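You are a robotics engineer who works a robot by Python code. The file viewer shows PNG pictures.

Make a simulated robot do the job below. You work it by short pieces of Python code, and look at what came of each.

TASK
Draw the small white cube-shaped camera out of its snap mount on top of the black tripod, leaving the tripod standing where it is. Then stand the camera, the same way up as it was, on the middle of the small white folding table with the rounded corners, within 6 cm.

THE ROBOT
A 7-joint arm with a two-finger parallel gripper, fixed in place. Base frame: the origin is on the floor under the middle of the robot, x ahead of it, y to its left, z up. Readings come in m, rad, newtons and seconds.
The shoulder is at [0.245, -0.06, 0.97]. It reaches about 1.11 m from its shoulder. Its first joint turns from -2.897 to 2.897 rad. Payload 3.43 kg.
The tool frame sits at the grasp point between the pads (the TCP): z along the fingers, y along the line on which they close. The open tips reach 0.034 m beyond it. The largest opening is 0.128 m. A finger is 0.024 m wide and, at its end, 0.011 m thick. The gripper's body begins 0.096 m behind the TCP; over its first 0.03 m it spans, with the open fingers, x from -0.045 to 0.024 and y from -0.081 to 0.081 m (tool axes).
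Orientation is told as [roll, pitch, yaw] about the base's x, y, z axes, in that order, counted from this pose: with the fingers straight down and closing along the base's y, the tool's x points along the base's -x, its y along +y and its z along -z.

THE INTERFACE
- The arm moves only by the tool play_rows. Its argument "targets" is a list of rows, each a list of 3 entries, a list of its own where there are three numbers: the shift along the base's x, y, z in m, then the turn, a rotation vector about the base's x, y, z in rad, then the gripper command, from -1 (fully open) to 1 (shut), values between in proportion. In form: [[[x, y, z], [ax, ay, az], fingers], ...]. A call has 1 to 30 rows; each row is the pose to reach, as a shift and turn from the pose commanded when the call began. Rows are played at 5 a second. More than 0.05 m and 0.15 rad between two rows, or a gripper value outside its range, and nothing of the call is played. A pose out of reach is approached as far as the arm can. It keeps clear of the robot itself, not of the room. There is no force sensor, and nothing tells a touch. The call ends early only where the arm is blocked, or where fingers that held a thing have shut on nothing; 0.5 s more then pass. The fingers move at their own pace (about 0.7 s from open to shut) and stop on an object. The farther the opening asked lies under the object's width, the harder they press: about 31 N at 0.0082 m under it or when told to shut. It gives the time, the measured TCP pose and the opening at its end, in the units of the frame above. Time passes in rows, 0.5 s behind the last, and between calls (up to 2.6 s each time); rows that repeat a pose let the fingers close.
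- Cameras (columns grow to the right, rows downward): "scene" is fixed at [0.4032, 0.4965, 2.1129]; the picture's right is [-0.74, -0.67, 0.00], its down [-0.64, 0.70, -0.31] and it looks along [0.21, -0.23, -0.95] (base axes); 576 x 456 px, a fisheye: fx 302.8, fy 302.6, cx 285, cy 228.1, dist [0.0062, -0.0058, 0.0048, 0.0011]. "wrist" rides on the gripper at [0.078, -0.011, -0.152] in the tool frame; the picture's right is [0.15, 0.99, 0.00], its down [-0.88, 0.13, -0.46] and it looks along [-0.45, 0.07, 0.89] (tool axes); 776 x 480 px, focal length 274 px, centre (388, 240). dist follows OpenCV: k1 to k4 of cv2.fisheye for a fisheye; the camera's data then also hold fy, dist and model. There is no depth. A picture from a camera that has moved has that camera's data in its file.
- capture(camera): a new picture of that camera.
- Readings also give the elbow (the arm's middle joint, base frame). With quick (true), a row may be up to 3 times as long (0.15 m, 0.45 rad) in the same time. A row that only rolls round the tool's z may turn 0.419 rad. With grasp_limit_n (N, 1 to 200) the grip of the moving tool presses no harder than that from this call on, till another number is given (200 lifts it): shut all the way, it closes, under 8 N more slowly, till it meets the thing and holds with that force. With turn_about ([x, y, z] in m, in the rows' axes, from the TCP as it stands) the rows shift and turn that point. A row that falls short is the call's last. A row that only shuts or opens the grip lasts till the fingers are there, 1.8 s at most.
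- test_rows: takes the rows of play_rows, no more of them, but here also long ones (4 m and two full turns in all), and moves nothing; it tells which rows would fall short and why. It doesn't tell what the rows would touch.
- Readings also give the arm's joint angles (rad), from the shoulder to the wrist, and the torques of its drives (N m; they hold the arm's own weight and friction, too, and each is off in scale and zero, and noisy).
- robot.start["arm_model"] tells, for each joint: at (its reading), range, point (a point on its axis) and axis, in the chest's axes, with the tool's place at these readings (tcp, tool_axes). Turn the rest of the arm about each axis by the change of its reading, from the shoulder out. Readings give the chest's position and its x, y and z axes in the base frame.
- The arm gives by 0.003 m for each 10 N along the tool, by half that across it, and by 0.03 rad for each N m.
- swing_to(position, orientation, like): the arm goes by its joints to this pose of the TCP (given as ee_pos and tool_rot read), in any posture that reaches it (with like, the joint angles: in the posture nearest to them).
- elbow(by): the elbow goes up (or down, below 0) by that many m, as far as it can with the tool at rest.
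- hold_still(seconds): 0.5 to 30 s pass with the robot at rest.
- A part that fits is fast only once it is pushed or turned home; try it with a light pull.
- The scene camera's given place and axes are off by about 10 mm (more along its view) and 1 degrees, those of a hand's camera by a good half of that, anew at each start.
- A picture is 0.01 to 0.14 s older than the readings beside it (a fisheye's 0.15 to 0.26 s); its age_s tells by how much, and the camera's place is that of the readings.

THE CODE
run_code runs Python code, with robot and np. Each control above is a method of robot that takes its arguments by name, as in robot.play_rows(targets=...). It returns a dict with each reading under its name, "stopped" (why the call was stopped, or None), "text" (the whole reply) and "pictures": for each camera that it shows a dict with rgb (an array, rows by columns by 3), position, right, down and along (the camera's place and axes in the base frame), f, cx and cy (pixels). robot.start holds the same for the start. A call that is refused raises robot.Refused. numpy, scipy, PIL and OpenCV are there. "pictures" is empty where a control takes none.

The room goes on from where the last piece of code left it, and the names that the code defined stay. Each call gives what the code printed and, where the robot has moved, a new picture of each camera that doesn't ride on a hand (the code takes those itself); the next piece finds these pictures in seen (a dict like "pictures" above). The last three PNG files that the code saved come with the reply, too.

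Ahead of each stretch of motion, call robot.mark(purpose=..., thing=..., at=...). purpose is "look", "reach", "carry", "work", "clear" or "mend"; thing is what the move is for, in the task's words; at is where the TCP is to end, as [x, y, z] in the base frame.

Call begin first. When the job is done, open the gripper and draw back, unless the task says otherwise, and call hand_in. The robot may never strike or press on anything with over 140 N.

Request:
begin()

```text
The code runs in /workdir/runs/start0.
time_s: 0.0
ee_pos: [0.7016, -0.1646, 1.2453]
tool_rot: [-0.002, 0.0, 0.0]
grip_width: 0.1279
joint angles: [0.208, 0.019, -0.023, 1.449, 0.021, 1.66, -0.253]
joint torques: [-0.2, -13.53, 1.56, -11.16, -0.14, 0.05, -0.08]
elbow: [0.2944, -0.0691, 1.4248]
chest position: [0.2592, 0.0004, 0.9677]
chest axes: [[0.9999, 0.0, -0.0137], [0.0, 1.0, 0.0], [0.0137, 0.0, 0.9999]]
at 0 s; pictures: scene
```

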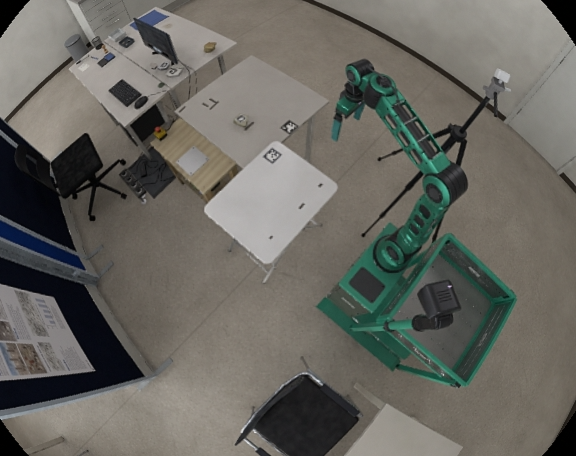

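```python
import cv2
from PIL import Image
s=robot.start
for k,v in s.items():
    if k!='pictures': print(k, v)
for k,v in s['pictures'].items():
    print(k,{a:(b if a!='rgb' else b.shape) for a,b in v.items()})
sc=s['pictures']['scene']
Image.fromarray(sc['rgb']).resize((1728,1368),Image.BICUBIC).save('scene0.png')
w=robot.capture(camera='wrist')
print(w['text'])
wp=w['pictures']['wrist']
print({a:(b if a!='rgb' else b.shape) for a,b in wp.items()})
Image.fromarray(wp['rgb']).resize((1552,960),Image.BICUBIC).save('w0.png')
Image.fromarray(sc['rgb'][50:150,440:540]).resize((1000,1000),Image.BICUBIC).save('c0.png')
```

```text
stopped None
text time_s: 0.0
ee_pos: [0.7016, -0.1646, 1.2453]
tool_rot: [-0.002, 0.0, 0.0]
grip_width: 0.1279
joint angles: [0.208, 0.019, -0.023, 1.449, 0.021, 1.66, -0.253]
joint torques: [-0.2, -13.53, 1.56, -11.16, -0.14, 0.05, -0.08]
elbow: [0.2944, -0.0691, 1.4248]
chest position: [0.2592, 0.0004, 0.9677]
chest axes: [[0.9999, 0.0, -0.0137], [0.0, 1.0, 0.0], [0.0137, 0.0, 0.9999]]
time_s 0.0
ee_pos [0.7016, -0.1646, 1.2453]
tool_rot [-0.002, 0.0, 0.0]
grip_width 0.1279
joint angles [0.208, 0.019, -0.023, 1.449, 0.021, 1.66, -0.253]
joint torques [-0.2, -13.53, 1.56, -11.16, -0.14, 0.05, -0.08]
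elbow [0.2944, -0.0691, 1.4248]
chest position [0.2592, 0.0004, 0.9677]
chest axes [[0.9999, 0.0, -0.0137], [0.0, 1.0, 0.0], [0.0137, 0.0, 0.9999]]
arm_model {'at': [0.20787, 0.0199, -0.02339, 1.4488, 0.02164, 1.66033, -0.2529], 'range': [[-2.86234, 2.86234], [-1.46608, 2.05949], [-2.56563, 2.56563], [0.03491, 2.56563], [-1.46608, 1.46608], [-2.00713, 2.00713], [-3.00197, 3.00197]], 'point': [[-0.0113, -0.06, -0.1465], [-0.0133, -0.06, 0.0035], [-0.0125, -0.0605, 0.1402], [0.0296, -0.0713, 0.459], [0.3324, -0.1429, 0.5367], [0.4153, -0.1643, 0.5466], [0.4171, -0.1644, 0.4767]], 'axis': [[0.0137, 0.0, -0.9999], [0.2064, 0.9785, 0.0028], [0.0058, -0.0041, 1.0], [0.2292, 0.9734, 0.0027], [0.1127, -0.0238, -0.9933], [0.2501, 0.9682, 0.0051], [0.0263, -0.0015, -0.9997]], 'slides': [False, False, False, False, False, False, False], 'tcp': [0.4219, -0.1647, 0.2957], 'tool_axes': [[-0.9997, -0.0001, -0.0263], [0.0, 1.0, -0.0015], [0.0263, -0.0015, -0.9997]]}
scene {'position': array([0.4032, 0.4965, 2.1129]), 'right': array([-0.7385, -0.6743,  0.    ]), 'down': array([-0.6402,  0.7011, -0.314 ]), 'along': array([ 0.2117, -0.2319, -0.9494]), 'f': 302.8, 'cx': 285.0, 'cy': 228.1, 'fy': 302.6, 'dist': array([ 0.0062, -0.0058,  0.0048,  0.0011]), 'model': 'fisheye', 'age_s': 0.202, 'rgb': (456, 576, 3)}
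wrist {'position': array([ 0.6251, -0.1751,  1.3998]), 'right': array([-0.1459,  0.9893, -0.0022]), 'down': array([0.8808, 0.1309, 0.4548]), 'along': array([ 0.4503,  0.0645, -0.8905]), 'f': 274.1, 'cx': 388.0, 'cy': 240.0, 'age_s': 0.033, 'rgb': (480, 776, 3)}
taken
{'position': array([ 0.6251, -0.1751,  1.3998]), 'right': array([-0.1459,  0.9893, -0.0022]), 'down': array([0.8808, 0.1309, 0.4548]), 'along': array([ 0.4503,  0.0645, -0.8905]), 'f': 274.1, 'cx': 388.0, 'cy': 240.0, 'age_s': 0.033, 'rgb': (480, 776, 3)}
at 0 s; pictures: scene0.png, w0.png, c0.png
```

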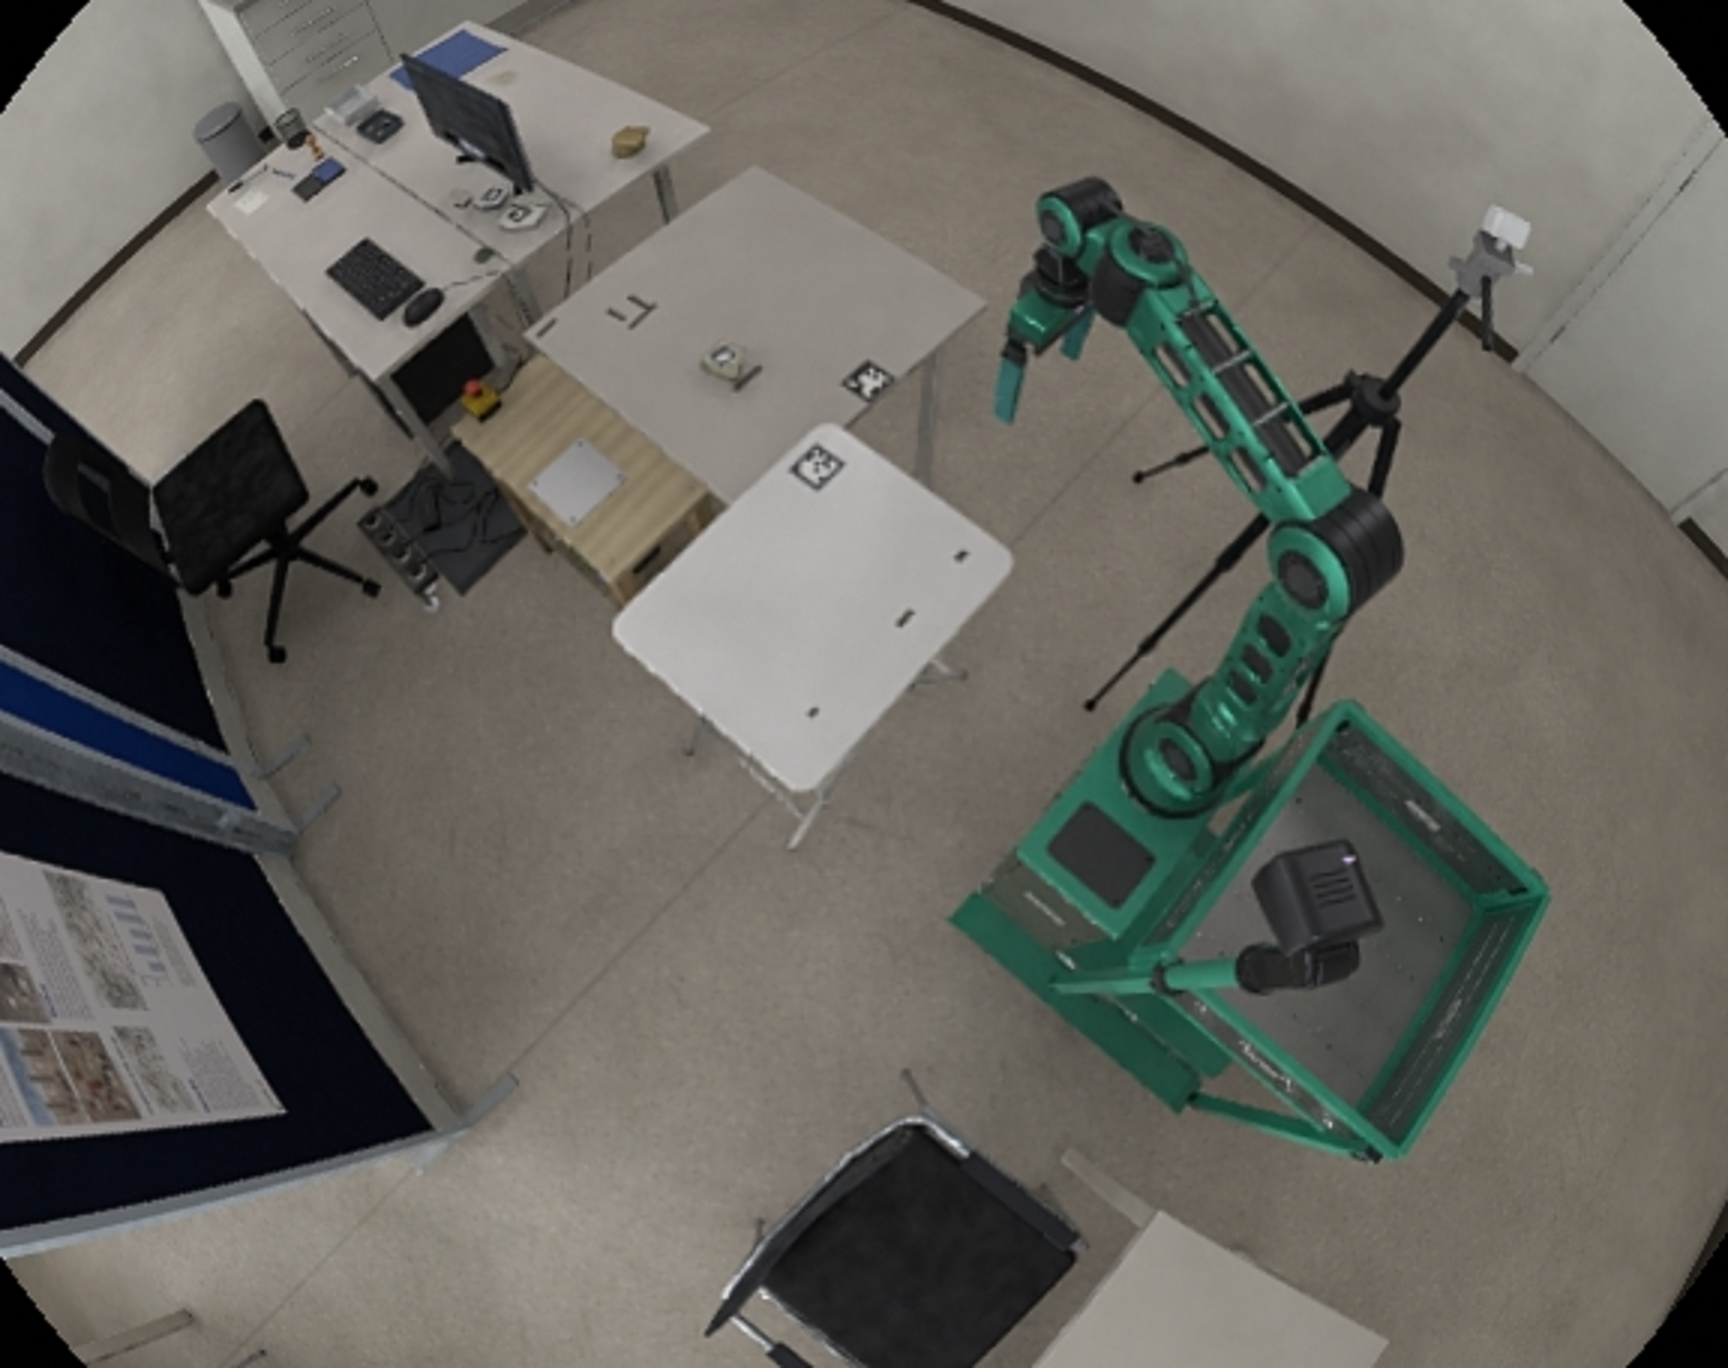

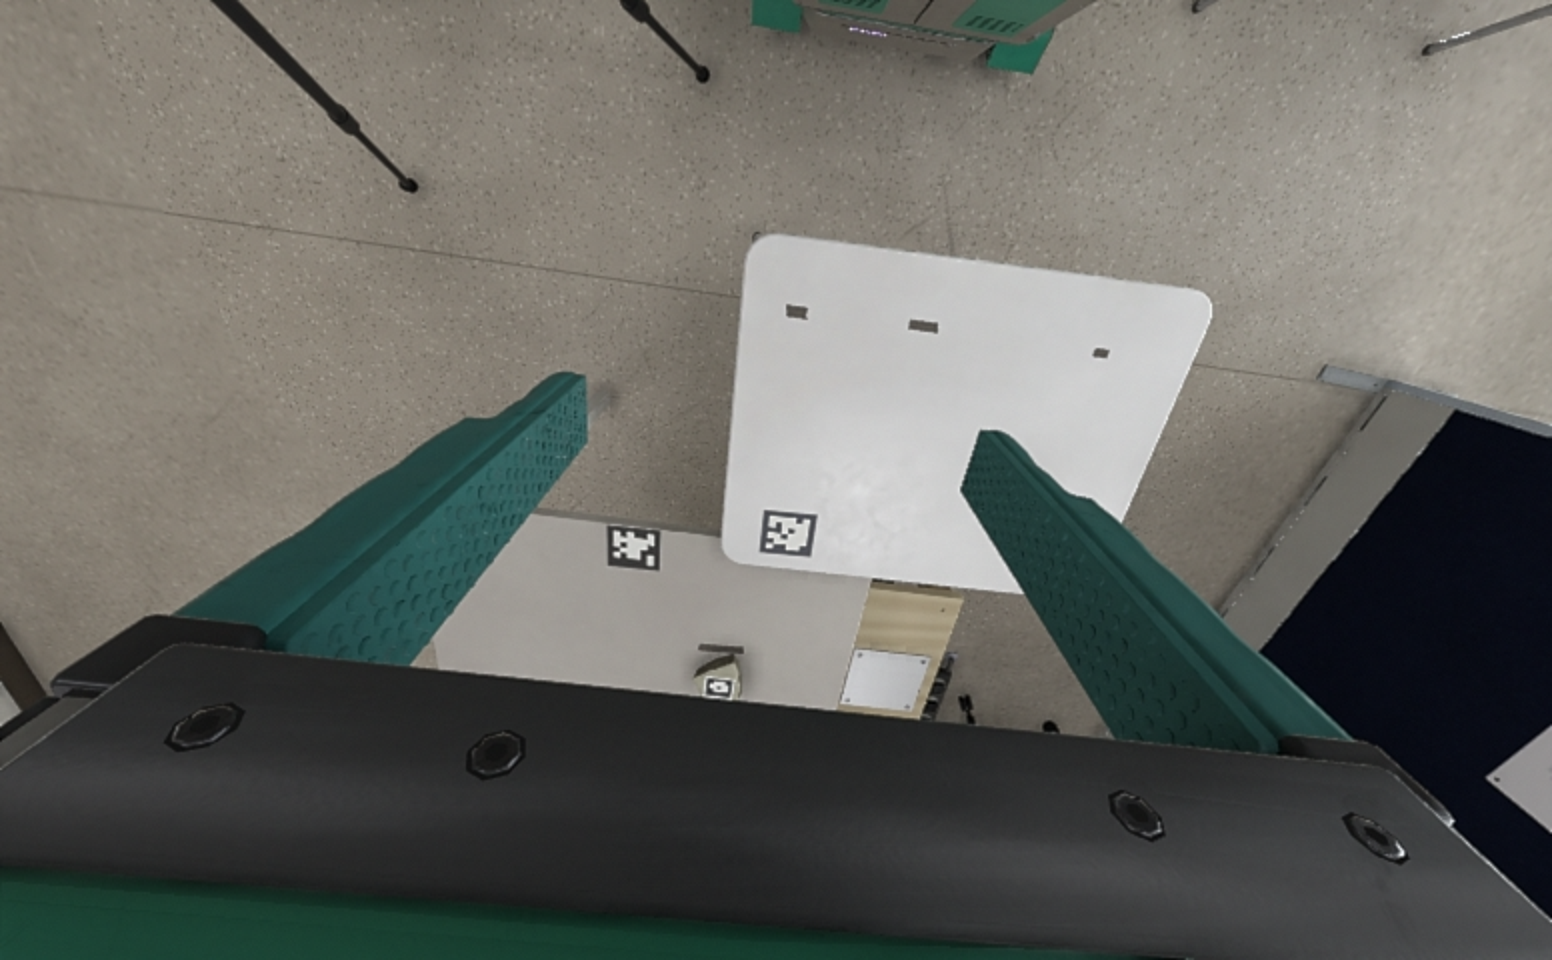

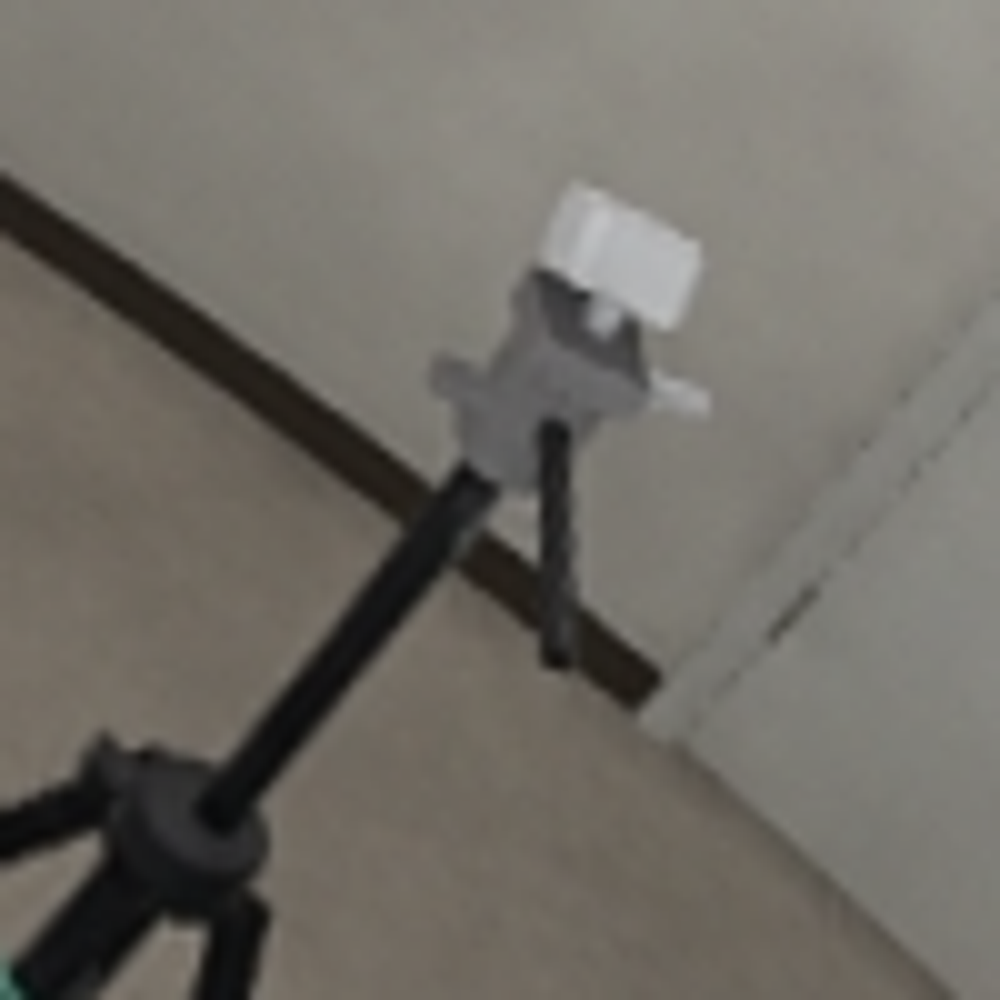

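```python
from scipy.spatial.transform import Rotation as Rot
from scipy.optimize import least_squares
np.set_printoptions(precision=4,suppress=True)
def ray(p,u,v):
    if p.get('model')=='fisheye':
        K=np.array([[p['f'],0,p['cx']],[0,p['fy'],p['cy']],[0,0,1]])
        x=(u-p['cx'])/p['f'];y=(v-p['cy'])/p['fy'];td=np.hypot(x,y);t=td;k=p['dist']
        for i in range(20): t=td/(1+k[0]*t**2+k[1]*t**4+k[2]*t**6+k[3]*t**8)
        c=np.array([np.sin(t)*x/td,np.sin(t)*y/td,np.cos(t)])
    else:
        c=np.array([(u-p['cx'])/p['f'],(v-p['cy'])/p['f'],1])
    d=c[0]*np.array(p['right'])+c[1]*np.array(p['down'])+c[2]*np.array(p['along'])
    return np.array(p['position']),d/np.linalg.norm(d)
def proj(p,X):
    d=np.array(X)-p['position'];c=np.array([d@p['right'],d@p['down'],d@p['along']])
    if p.get('model')=='fisheye':
        r=np.hypot(c[0],c[1]);t=np.arctan2(r,c[2]);k=p['dist'];td=t*(1+k[0]*t**2+k[1]*t**4+k[2]*t**6+k[3]*t**8)
        return np.array([p['cx']+p['f']*td*c[0]/r,p['cy']+p['fy']*td*c[1]/r])
    return np.array([p['cx']+p['f']*c[0]/c[2],p['cy']+p['f']*c[1]/c[2]])
def tri(rs):
    A=np.zeros((3,3));b=np.zeros(3)
    for o,d in rs:
        M=np.eye(3)-np.outer(d,d);A+=M;b+=M@o
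    X=np.linalg.solve(A,b)
    return X,[float(np.linalg.norm(np.cross(X-o,d))) for o,d in rs]
def onz(p,u,v,z):
    o,d=ray(p,u,v);return o+d*(z-o[2])/d[2]
S=lambda x,y:((x+.5)/3-.5,(y+.5)/3-.5)
W=lambda x,y:((x+.5)/2-.5,(y+.5)/2-.5)
prs={'tag':((817,466),(788,533)),'m1':((961,555),(797,312)),'m2':((905,619),(923,326)),'m3':((812,712),(1101,353)),'tag2':((868,380),(634,547)),'footA':((1138,478),(409,185)),'footB':((1090,706),(703,75))}
for k,(a,b) in prs.items():
    print(k,tri([ray(sc,*S(*a)),ray(wp,*W(*b))]))
for k in ['footA','footB']:
    print(k,onz(sc,*S(*prs[k][0]),0.015),onz(wp,*W(*prs[k][1]),0.015))
for z in np.arange(0.8,1.6,0.05):
    print(round(z,2),onz(sc,502.5,75.5,z),onz(sc,461,131,z),onz(sc,487.5,97.5,z))
Image.fromarray(sc['rgb'][100:260,350:510]).resize((1280,1280),Image.BICUBIC).save('c0.png')
```

```text
tag (array([ 1.0409, -0.0978,  0.7337]), [0.0020131572226137115, 0.0020131572226138685])
m1 (array([ 0.7381, -0.1353,  0.7285]), [0.00047609242704209565, 0.000476092427042064])
m2 (array([0.7318, 0.0178, 0.7257]), [0.0011641987904707082, 0.0011641987904709905])
m3 (array([0.7319, 0.2394, 0.7327]), [0.00045842893314584226, 0.00045842893314601546])
tag2 (array([ 1.1197, -0.3216,  0.7025]), [0.0022275888827493137, 0.002227588882749365])
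footA (array([ 0.7141, -1.0302, -0.0432]), [0.0053851963793877106, 0.005385196379387819])
footB (array([ 0.4134, -0.3654,  0.0074]), [0.006113428852741311, 0.006113428852741465])
footA [ 0.7017 -0.9927  0.015 ] [ 0.7146 -0.9923  0.015 ]
footB [ 0.4082 -0.3656  0.015 ] [ 0.42   -0.3613  0.015 ]
0.8 [ 0.2759 -1.9612  0.8   ] [ 0.3221 -1.0153  0.8   ] [ 0.2913 -1.5231  0.8   ]
0.85 [ 0.2808 -1.8676  0.85  ] [ 0.3252 -0.9577  0.85  ] [ 0.2956 -1.4462  0.85  ]
0.9 [ 0.2856 -1.774   0.9   ] [ 0.3283 -0.9001  0.9   ] [ 0.2998 -1.3693  0.9   ]
0.95 [ 0.2905 -1.6804  0.95  ] [ 0.3314 -0.8426  0.95  ] [ 0.3041 -1.2924  0.95  ]
1.0 [ 0.2953 -1.5868  1.    ] [ 0.3345 -0.785   1.    ] [ 0.3084 -1.2155  1.    ]
1.05 [ 0.3001 -1.4932  1.05  ] [ 0.3376 -0.7274  1.05  ] [ 0.3126 -1.1386  1.05  ]
1.1 [ 0.305  -1.3996  1.1   ] [ 0.3406 -0.6698  1.1   ] [ 0.3169 -1.0617  1.1   ]
1.15 [ 0.3098 -1.306   1.15  ] [ 0.3437 -0.6123  1.15  ] [ 0.3211 -0.9847  1.15  ]
1.2 [ 0.3147 -1.2124  1.2   ] [ 0.3468 -0.5547  1.2   ] [ 0.3254 -0.9078  1.2   ]
1.25 [ 0.3195 -1.1188  1.25  ] [ 0.3499 -0.4971  1.25  ] [ 0.3297 -0.8309  1.25  ]
1.3 [ 0.3244 -1.0252  1.3   ] [ 0.353  -0.4395  1.3   ] [ 0.3339 -0.754   1.3   ]
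1.35 [ 0.3292 -0.9316  1.35  ] [ 0.3561 -0.382   1.35  ] [ 0.3382 -0.6771  1.35  ]
1.4 [ 0.3341 -0.838   1.4   ] [ 0.3592 -0.3244  1.4   ] [ 0.3424 -0.6002  1.4   ]
1.45 [ 0.3389 -0.7444  1.45  ] [ 0.3623 -0.2668  1.45  ] [ 0.3467 -0.5232  1.45  ]
1.5 [ 0.3438 -0.6508  1.5   ] [ 0.3653 -0.2092  1.5   ] [ 0.351  -0.4463  1.5   ]
1.55 [ 0.3486 -0.5572  1.55  ] [ 0.3684 -0.1517  1.55  ] [ 0.3552 -0.3694  1.55  ]
at 0 s; pictures: c0.png
```

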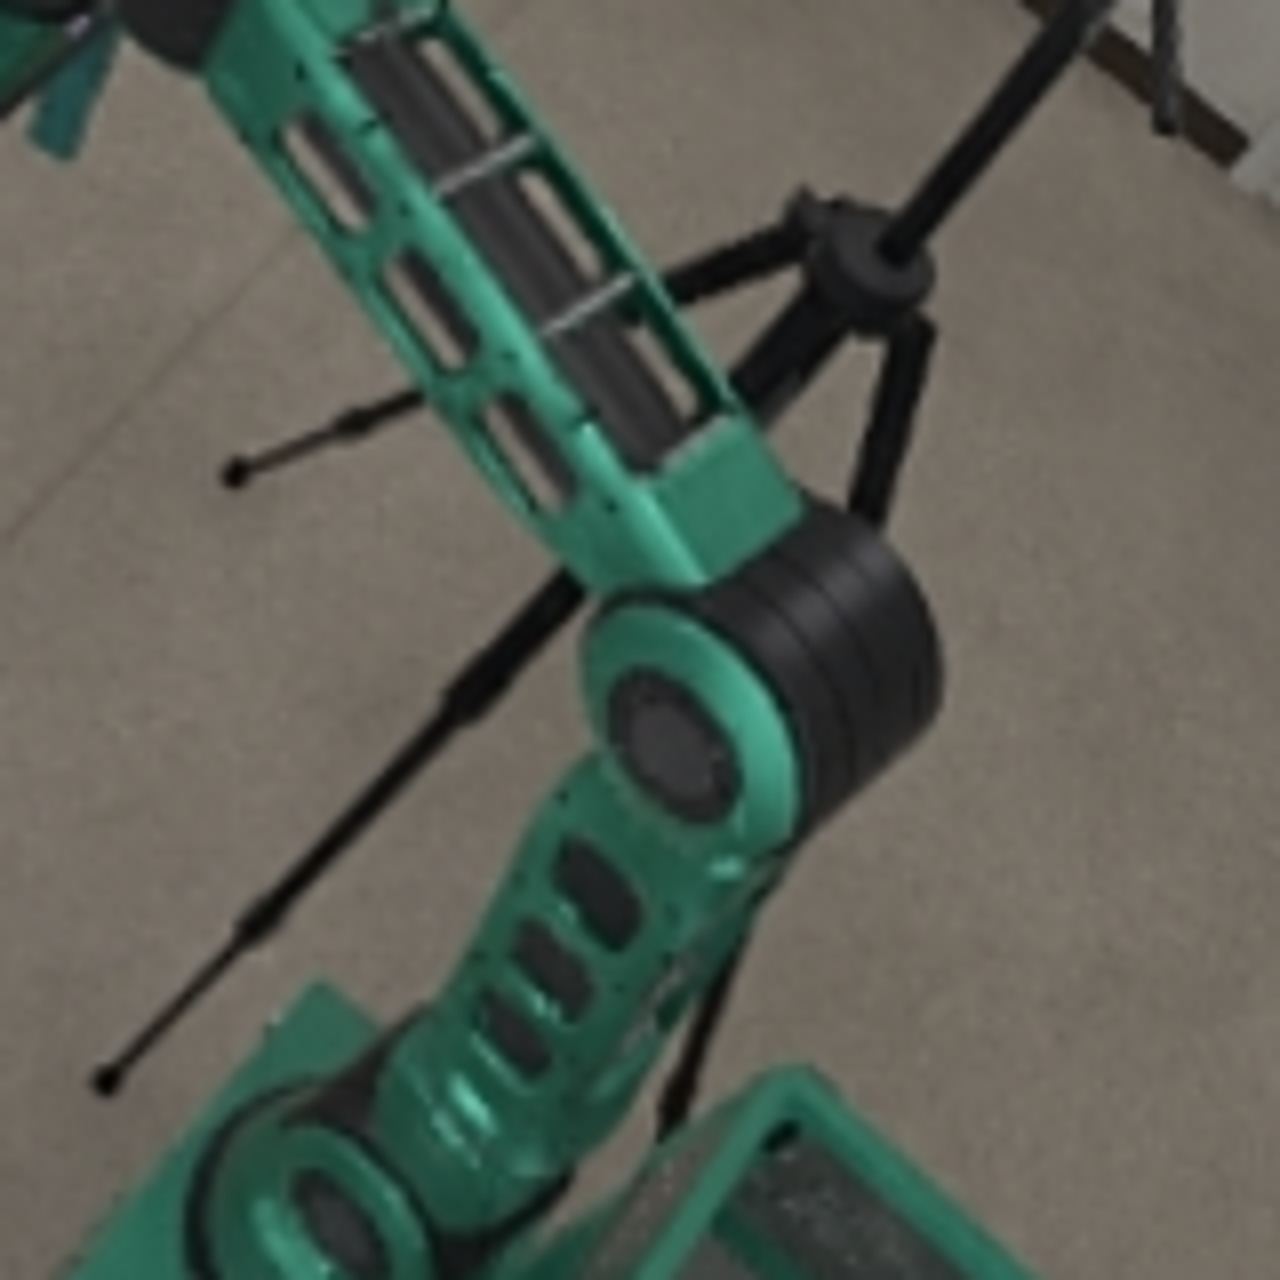

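```python
ims=[robot.capture(camera='scene')['pictures']['scene']['rgb'].astype(float) for i in range(6)]
avg=np.mean(ims,0)
c=avg[60:125,475:525]
c=np.clip((c-40)*255/190,0,255).astype(np.uint8)
Image.fromarray(c).resize((1000,1300),Image.LANCZOS).save('c0.png')
# rectify table
def rect(p,z,x0,x1,y0,y1,res=0.001,img=None):
    xs=np.arange(x1,x0,-res);ys=np.arange(y1,y0,-res)
    X,Y=np.meshgrid(xs,ys,indexing='ij')
    d=np.stack([X,Y,np.full_like(X,z)],-1)-p['position']
    a=d@p['right'];b=d@p['down'];c=d@p['along']
    if p.get('model')=='fisheye':
        r=np.hypot(a,b);t=np.arctan2(r,c);k=p['dist'];td=t*(1+k[0]*t**2+k[1]*t**4+k[2]*t**6+k[3]*t**8)
        u=p['cx']+p['f']*td*a/r;v=p['cy']+p['fy']*td*b/r
    else:
        u=p['cx']+p['f']*a/c;v=p['cy']+p['f']*b/c
    return cv2.remap(p['rgb'] if img is None else img,u.astype(np.float32),v.astype(np.float32),cv2.INTER_CUBIC)
a=rect(sc,0.73,0.5,1.3,-0.35,0.5);b=rect(wp,0.73,0.5,1.3,-0.35,0.5)
Image.fromarray(np.hstack([a,b])).save('t.png')
```

```text
at 0 s; pictures: c0.png, t.png
```

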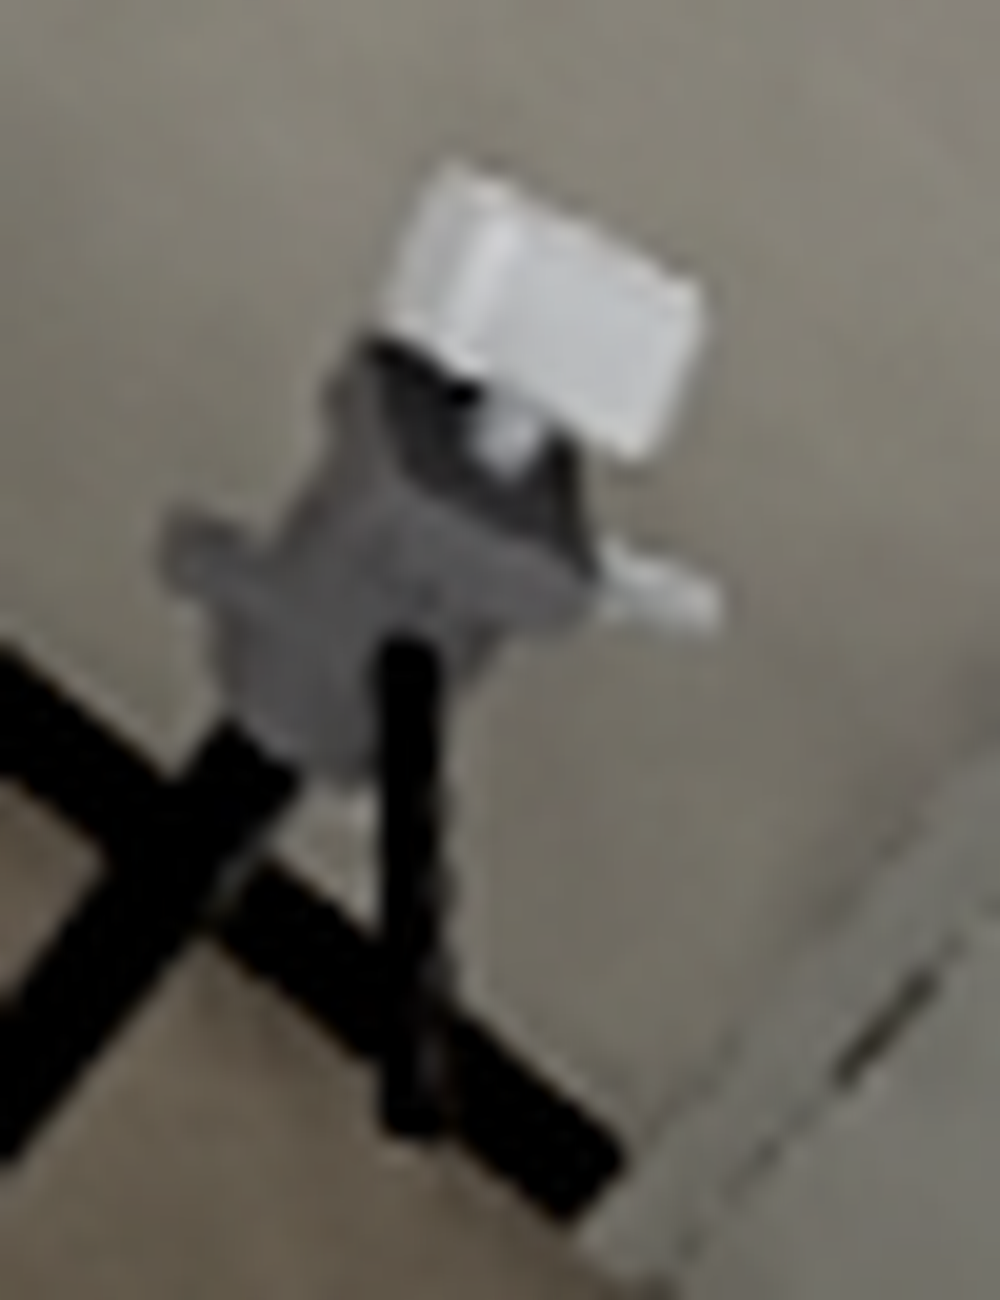

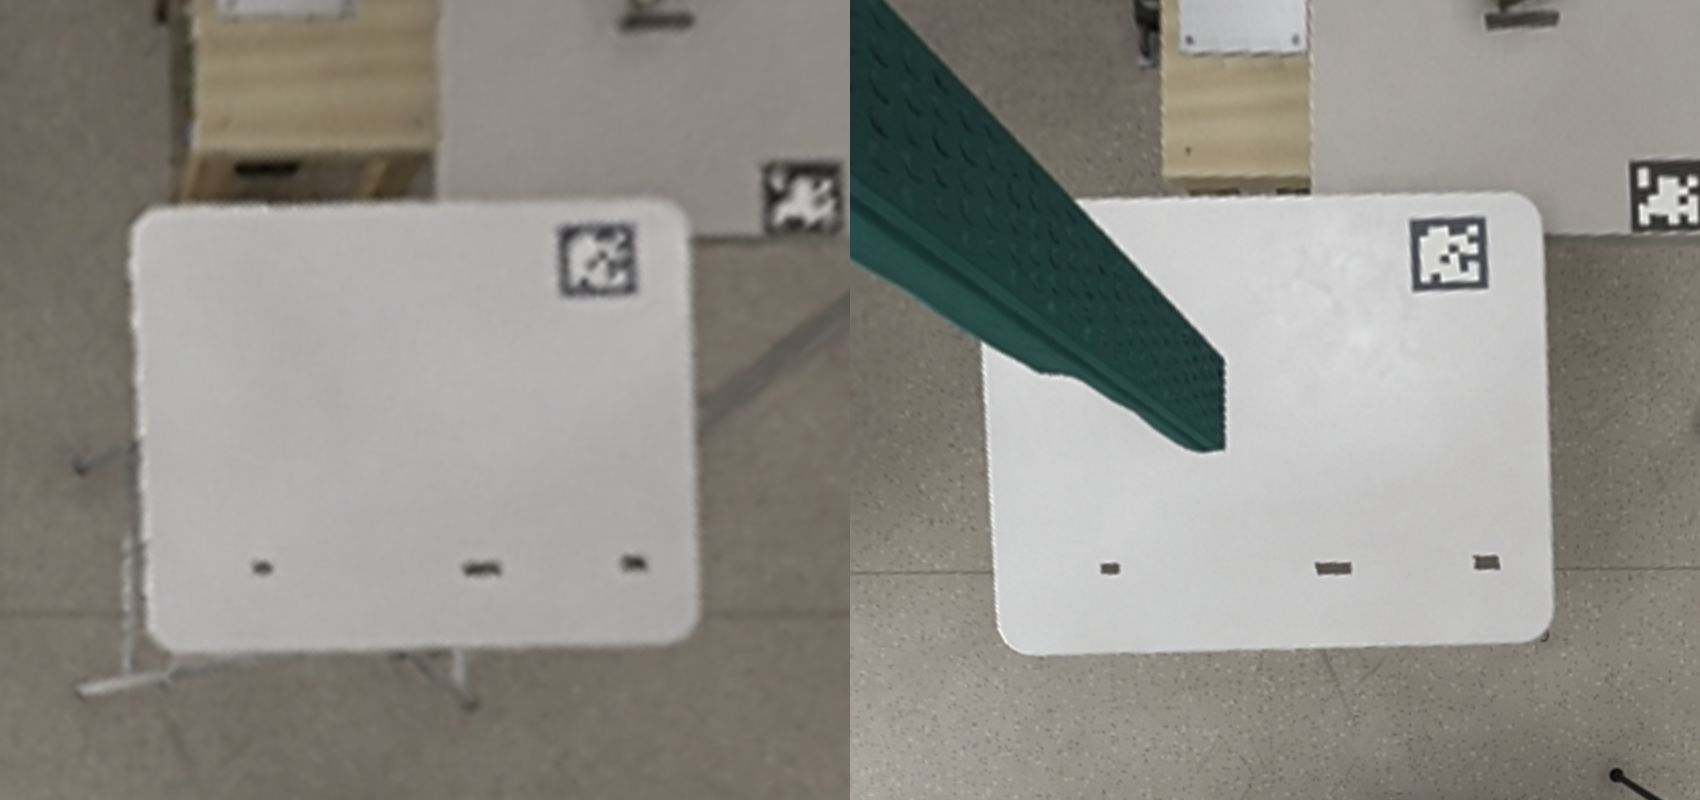

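```python
C=lambda x,y:(475+(x+.5)/20-.5,60+(y+.5)/20-.5)
for n,q,z in [('pl1',(410,490),1.40),('pl2',(595,585),1.40),('pl3',(365,340),1.40),('pl4',(570,430),1.40),('cb1',(385,325),1.42),('cb2',(455,365),1.42),('cb3',(640,465),1.42),('ct1',(450,160),1.47),('ct2',(525,210),1.47),('ct3',(705,295),1.47),('h0',(408,640),1.36),('h1',(415,1135),1.30),('h1',(415,1135),1.33),('h1',(415,1135),1.36)]:
    print(n,onz(sc,*C(*q),z))
am=s['arm_model'];CP=np.array(s['chest position']);CA=np.array(s['chest axes']).T
def fk(q):
    R=np.eye(3);t=np.zeros(3);pts=[]
    for i in range(7):
        p=np.array(am['point'][i]);a=np.array(am['axis'][i]);a/=np.linalg.norm(a)
        pts.append(CP+CA@(R@p+t))
        Ri=Rot.from_rotvec(a*(q[i]-am['at'][i])).as_matrix()
        t=R@(p-Ri@p)+t;R=R@Ri
    return CP+CA@(R@np.array(am['tcp'])+t),CA@R@np.array(am['tool_axes']).T,np.array(pts)
print(fk(s['joint angles']))
R0=np.diag([-1.,1,-1])
def Rof(rpy): return Rot.from_euler('xyz',rpy).as_matrix()@R0
def rpyof(R): return Rot.from_matrix(R@R0.T).as_euler('xyz')
def Rht(head,tilt): # heading of fingers, tilt below horizontal (deg), hand camera underneath
    return Rof([0,-np.radians(90-tilt),np.radians(head)])
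p0=np.array(s['ee_pos']);Rs=Rof(s['tool_rot'])
cube=np.array([0.345,-0.76,1.44])
for head in (-80,-60):
  for tilt in (25,35,45):
    R=Rht(head,tilt);rv=Rot.from_matrix(R@Rs.T).as_rotvec().tolist()
    h=np.array([np.cos(np.radians(head)),np.sin(np.radians(head)),0])
    rows=[[(cube-0.2*h+[0,0,0.04]-p0).tolist(),rv,-1],[(cube-p0).tolist(),rv,-1],[(cube+[0,0,0.05]-p0).tolist(),rv,-1]]
    print(head,tilt,R[:,2],robot.test_rows(targets=rows)['text'])
```

```text
pl1 [ 0.3439 -0.7281  1.4   ]
pl2 [ 0.2995 -0.7477  1.4   ]
pl3 [ 0.3686 -0.7701  1.4   ]
pl4 [ 0.3202 -0.7977  1.4   ]
cb1 [ 0.3677 -0.7459  1.42  ]
cb2 [ 0.3507 -0.7514  1.42  ]
cb3 [ 0.3057 -0.7696  1.42  ]
ct1 [ 0.3764 -0.7345  1.47  ]
ct2 [ 0.358  -0.7377  1.47  ]
ct3 [ 0.3169 -0.7601  1.47  ]
h0 [ 0.3245 -0.7418  1.36  ]
h1 [ 0.2626 -0.6735  1.3   ]
h1 [ 0.2678 -0.6304  1.33  ]
h1 [ 0.273  -0.5872  1.36  ]
(array([ 0.6849, -0.1641,  1.2579]), array([[-0.9999, -0.001 ,  0.0136],
       [-0.0011,  1.    , -0.0018],
       [-0.0136, -0.0018, -0.9999]]), array([[ 0.2459, -0.0596,  0.8214],
       [ 0.2459, -0.0596,  0.9714],
       [ 0.2485, -0.0601,  1.1081],
       [ 0.2947, -0.0708,  1.4263],
       [ 0.5985, -0.1423,  1.5001],
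       [ 0.6815, -0.1636,  1.5089],
       [ 0.6824, -0.1638,  1.439 ]]))
-80 25 [ 0.1574 -0.8925 -0.4226] would fall short: row 1, 2, 3 (row 1: joint 3, 5 at its end (1 is at the shoulder); short by 0.451 m and 1.292 rad; another posture of the arm reaches the last pose)
-80 35 [ 0.1422 -0.8067 -0.5736] every row is in reach
-80 45 [ 0.1228 -0.6964 -0.7071] would fall short: row 3 (row 3: the arm is stretched; short by 0.018 m and 0.0 rad; no clear posture reaches the last pose from here; it does with the tool turned by [-0.314, -0.314, 0.262] rad about the base axes)
-60 25 [ 0.4532 -0.7849 -0.4226] every row is in reach
-60 35 [ 0.4096 -0.7094 -0.5736] every row is in reach
-60 45 [ 0.3536 -0.6124 -0.7071] would fall short: row 3 (row 3: joint 3 at its end (1 is at the shoulder); short by 0.05 m and 0.0 rad; no clear posture reaches the last pose from here; it does with the tool turned by [-0.454, -0.262, 0.0] rad about the base axes)
at 0 s; pictures: scene
```

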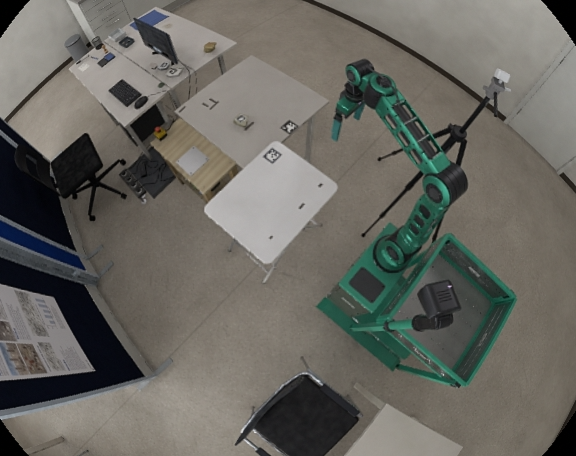

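```python
from scipy.spatial.transform import Slerp
cmd={'p':p0.copy(),'R':Rs.copy(),'g':-1}
def mkrows(poses):
    return [[(np.array(p)-cmd['p']).tolist(),Rot.from_matrix(R@cmd['R'].T).as_rotvec().tolist(),float(g)] for p,R,g in poses]
def steps(poses):
    P=[(cmd['p'],cmd['R'],0)]+list(poses)
    return max(np.linalg.norm(a[0]-b[0]) for a,b in zip(P,P[1:])),max(Rot.from_matrix(a[1]@b[1].T).magnitude() for a,b in zip(P,P[1:]))
log=[]
def play(poses,**kw):
    r=robot.play_rows(targets=mkrows(poses),**kw)
    cmd['p'],cmd['R'],cmd['g']=np.array(poses[-1][0]),poses[-1][1],poses[-1][2]
    print(r['text']);print('cmd',cmd['p'],rpyof(cmd['R']));log.append(r)
    return r
def ease(n): 
    t=np.arange(1,n+1)/n;return t*t*(3-2*t)
def bez(P,u):
    P=[np.array(x,float) for x in P]
    while len(P)>1: P=[a*(1-u)+b*u for a,b in zip(P,P[1:])]
    return P[0]
ctrl=[p0,[0.68,-0.36,1.38],[0.50,-0.56,1.50],[0.285,-0.615,1.49]]
def path1(u):
    return bez(ctrl,u),Rht(-66*(1-(1-u)**2),90-55*(1-(1-u)**1.6)),-1
for u in np.linspace(0,1,11):
    p,R,g=path1(u)
    cam={'position':p+R@np.array([0.078,-0.011,-0.152]),'right':R@Rs.T@wp['right'],'down':R@Rs.T@wp['down'],'along':R@Rs.T@wp['along'],'f':274,'cx':388,'cy':240}
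    wr=p-0.251*R[:,2]-np.array([0.259,-0.06,0.968])
    print(round(u,1),p,proj(cam,cube),np.linalg.norm(cam['position']-cube).round(3),np.hypot(*wr[:2]).round(3),np.linalg.norm(wr).round(3))
ps=[path1(u) for u in ease(26)]
print(steps(ps),robot.test_rows(targets=mkrows(ps))['text'])
for sy in (-1,1): print(proj(sc,p0+[0,sy*0.069,-0.034])*3+1, proj(wp,p0+[0,sy*0.064,-0.034])*2+.5)
```

```text
0.0 [ 0.7016 -0.1646  1.2453] [1116.3518  649.1242] 0.649 0.455 0.697
0.1 [ 0.6905 -0.2232  1.2852] [1656.5735  609.203 ] 0.601 0.424 0.707
0.2 [ 0.6706 -0.2812  1.3234] [6953.9092 1048.1117] 0.559 0.396 0.716
0.3 [ 0.6427 -0.3377  1.3594] [-1479.1357   194.8976] 0.52 0.372 0.724
0.4 [ 0.6075 -0.3917  1.3925] [-387.473   257.8096] 0.483 0.353 0.731
0.5 [ 0.5658 -0.4425  1.4219] [-76.9375 253.1   ] 0.445 0.34 0.738
0.6 [ 0.5183 -0.489   1.447 ] [ 77.4538 239.0305] 0.409 0.333 0.743
0.7 [ 0.4657 -0.5304  1.467 ] [177.5191 225.1292] 0.375 0.332 0.748
0.8 [ 0.4088 -0.5658  1.4813] [254.6732 215.1181] 0.348 0.338 0.752
0.9 [ 0.3483 -0.5943  1.4892] [320.6853 211.5973] 0.333 0.351 0.756
1.0 [ 0.285 -0.615  1.49 ] [378.3704 217.0152] 0.334 0.372 0.763
(np.float64(0.04136890953329722), 0.10935097253947422) every row is in reach
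[1068.9474  356.7779] [600.9654 410.6112]
[1004.0668  418.0771] [943.137 457.746]
at 0 s; pictures: scene
```

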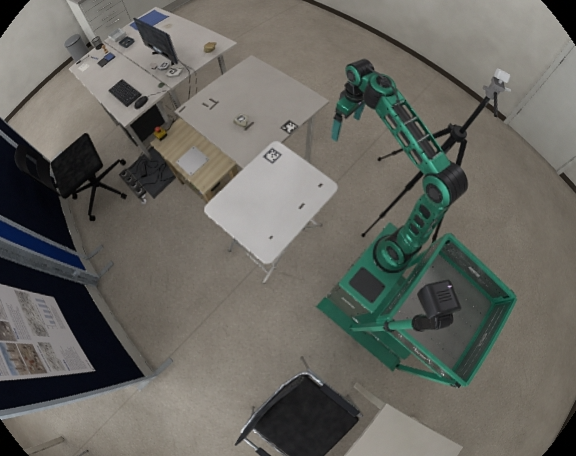

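```python
def totool(p,ee,R): 
    q=dict(p);q['position']=R.T@(p['position']-ee)
    for k in('right','down','along'):q[k]=R.T@p[k]
    return q
wt=totool(wp,p0,Rs);print(wt['position'])
def onplane(p,u,v,ax,val):
    o,d=ray(p,u,v);return o+d*(val-o[ax])/d[ax]
for q,x in [((586,377),.012),((275,640),.012),((587,440),-.012),((412,665),-.012),((980,432),.012),((1275,750),.012),((962,488),-.012),((1115,738),-.012)]:
    print(q,onplane(wt,*W(*q),0,x),onplane(wt,*W(*q),1,0.064*np.sign(q[0]-776)))
robot.mark(purpose='reach',thing='small white cube-shaped camera',at=[0.345,-0.76,1.44])
ps=[path1(0.72*u) for u in ease(20)]
print(steps(ps))
r=play(ps)
def shot(name,n=4):
    L=[robot.capture(camera='wrist')['pictures']['wrist'] for i in range(n)]
    p=dict(L[-1]);p['rgb']=np.mean([x['rgb'].astype(float) for x in L[1:]],0).round().astype(np.uint8)
    Image.fromarray(p['rgb']).resize((1552,960),Image.BICUBIC).save(name+'.png');return p
w1=shot('w1')
```

```text
[ 0.0765 -0.0108 -0.1545]
(586, 377) [ 0.012  -0.069   0.0336] [ 0.0176 -0.064   0.0174]
(275, 640) [ 0.012  -0.0723 -0.0963] [ 0.0207 -0.064  -0.1042]
(587, 440) [-0.012  -0.0688  0.0332] [-0.0047 -0.064   0.0178]
(412, 665) [-0.012  -0.0683 -0.0772] [-0.0054 -0.064  -0.0829]
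(980, 432) [0.012  0.0747 0.0342] [0.0201 0.064  0.0105]
(1275, 750) [ 0.012   0.0777 -0.0972] [ 0.022  0.064 -0.106]
(962, 488) [-0.012   0.0755  0.035 ] [-0.0002  0.064   0.0097]
(1115, 738) [-0.012   0.0736 -0.0771] [-0.0019  0.064  -0.0859]
(np.float64(0.03904721489814762), 0.11184463577628856)
time_s: 5.8
ee_pos: [0.4528, -0.5365, 1.471]
tool_rot: [0.0, -0.831, -1.06]
grip_width: 0.1279
joint angles: [2.436, 0.218, 1.911, 0.942, 1.344, 1.025, -1.08]
joint torques: [0.1, -5.13, 3.65, -7.62, -1.55, -0.38, -0.06]
elbow: [0.2052, -0.1444, 1.4196]
joints allow a turn about the tool's z of: [4.014, -2.269]
chest position: [0.2588, 0.0003, 0.9677]
chest axes: [[0.9999, 0.0, -0.0136], [0.0, 1.0, 0.0001], [0.0136, -0.0001, 0.9999]]
cmd [ 0.4547 -0.538   1.4704] [ 0.     -0.8347 -1.0616]
at 6 s; pictures: scene, w1.png
```

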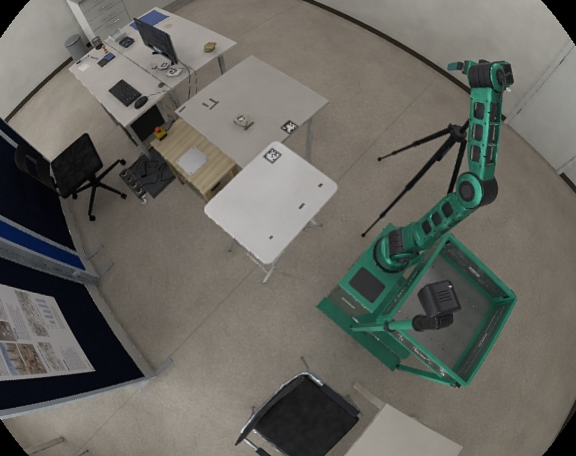

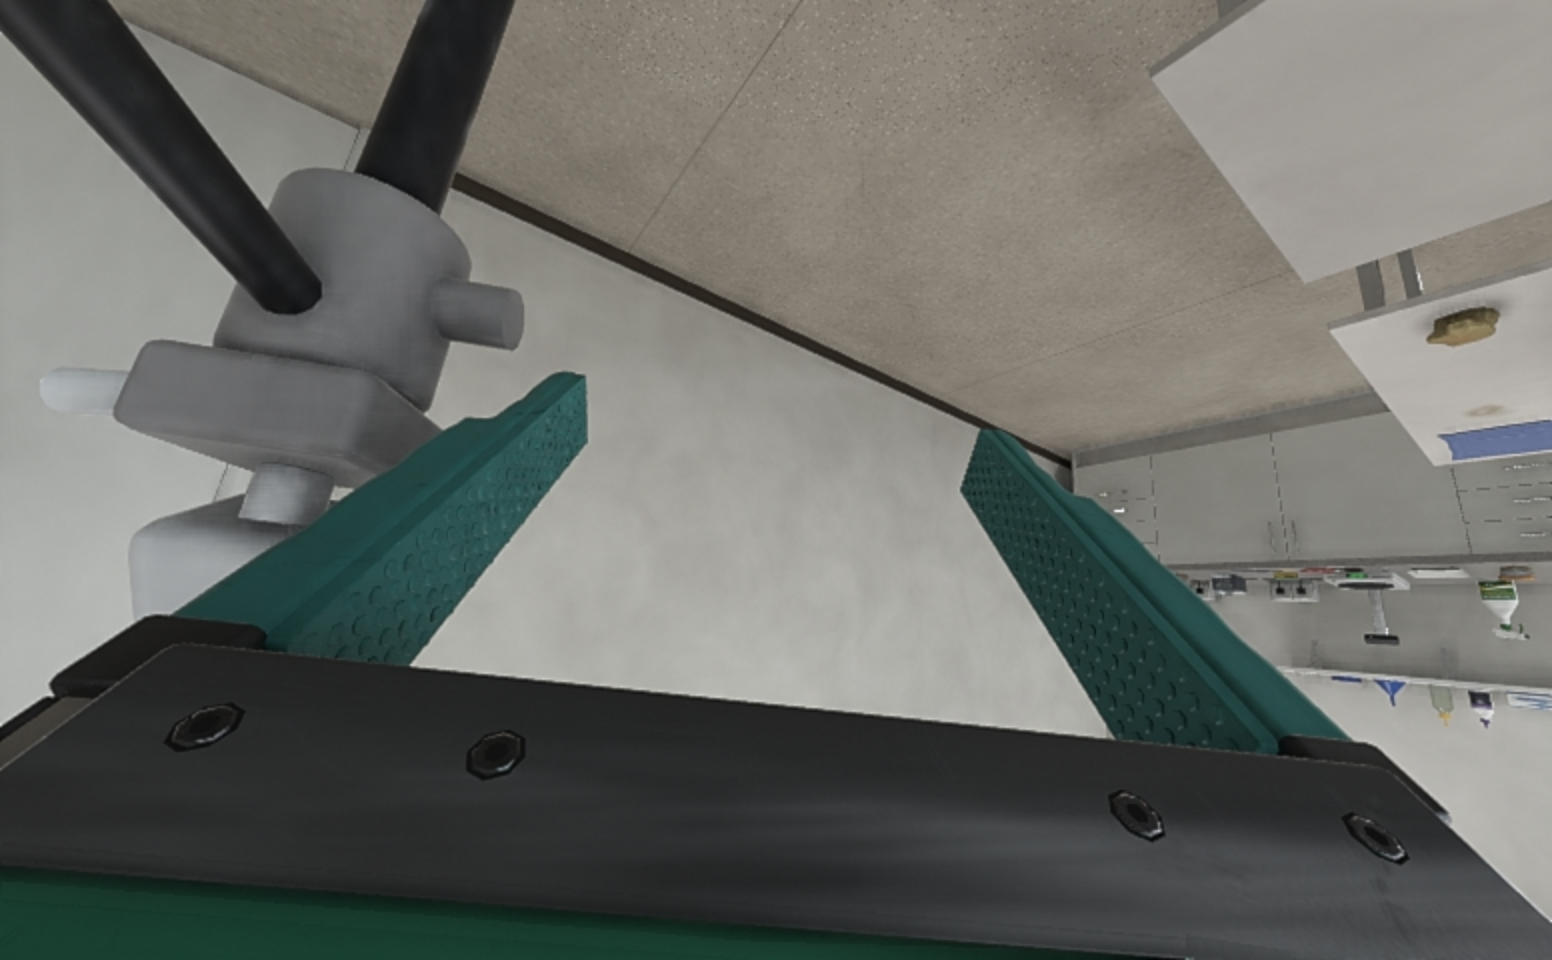

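```python
for n,a,b in [('stub',(505,435),(287,495)),('lever',(715,610),(45,390)),('knob',(175,545),(512,320)),('handle root',(408,645),(293,295)),('plate c',(410,490),(338,455)),('plate c2',(595,585),(115,415))]:
    print(n,tri([ray(sc,*C(*a)),ray(w1,*W(*b))]))
print(w1['position'],w1['along'])
s1=seen['scene']
Image.fromarray(np.hstack([sc['rgb'][40:260,350:540],s1['rgb'][40:260,350:540]])).resize((1900,1100),Image.BICUBIC).save('c1.png')
print(fk(r['joint angles']))
```

```text
stub (array([ 0.3375, -0.6037,  1.4953]), [0.00439081910547004, 0.004390819105470225])
lever (array([ 0.2835, -0.6198,  1.4811]), [0.007536406533193075, 0.007536406533192968])
knob (array([ 0.3795, -0.6569,  1.3932]), [0.00040397795203276786, 0.00040397795203240096])
handle root (array([ 0.3279, -0.5898,  1.4459]), [0.007275224529797615, 0.0072752245297976505])
plate c (array([ 0.3474, -0.5812,  1.4847]), [0.003753625640128879, 0.003753625640128878])
plate c2 (array([ 0.3076, -0.5855,  1.4885]), [0.0065163250866252295, 0.006516325086625278])
[ 0.3635 -0.3973  1.5169] [ 0.5279 -0.8069 -0.2649]
(array([ 0.4342, -0.5365,  1.479 ]), array([[-0.3179,  0.8727,  0.3706],
       [ 0.5876,  0.4881, -0.6454],
       [-0.7442,  0.0126, -0.6679]]), array([[ 0.2459, -0.0596,  0.8214],
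       [ 0.2459, -0.0596,  0.9714],
       [ 0.2234, -0.0789,  1.1048],
       [ 0.2064, -0.1446,  1.4194],
       [ 0.3701, -0.2935,  1.6514],
       [ 0.3411, -0.3745,  1.6466],
       [ 0.3671, -0.4196,  1.5999]]))
at 6 s; pictures: c1.png
```

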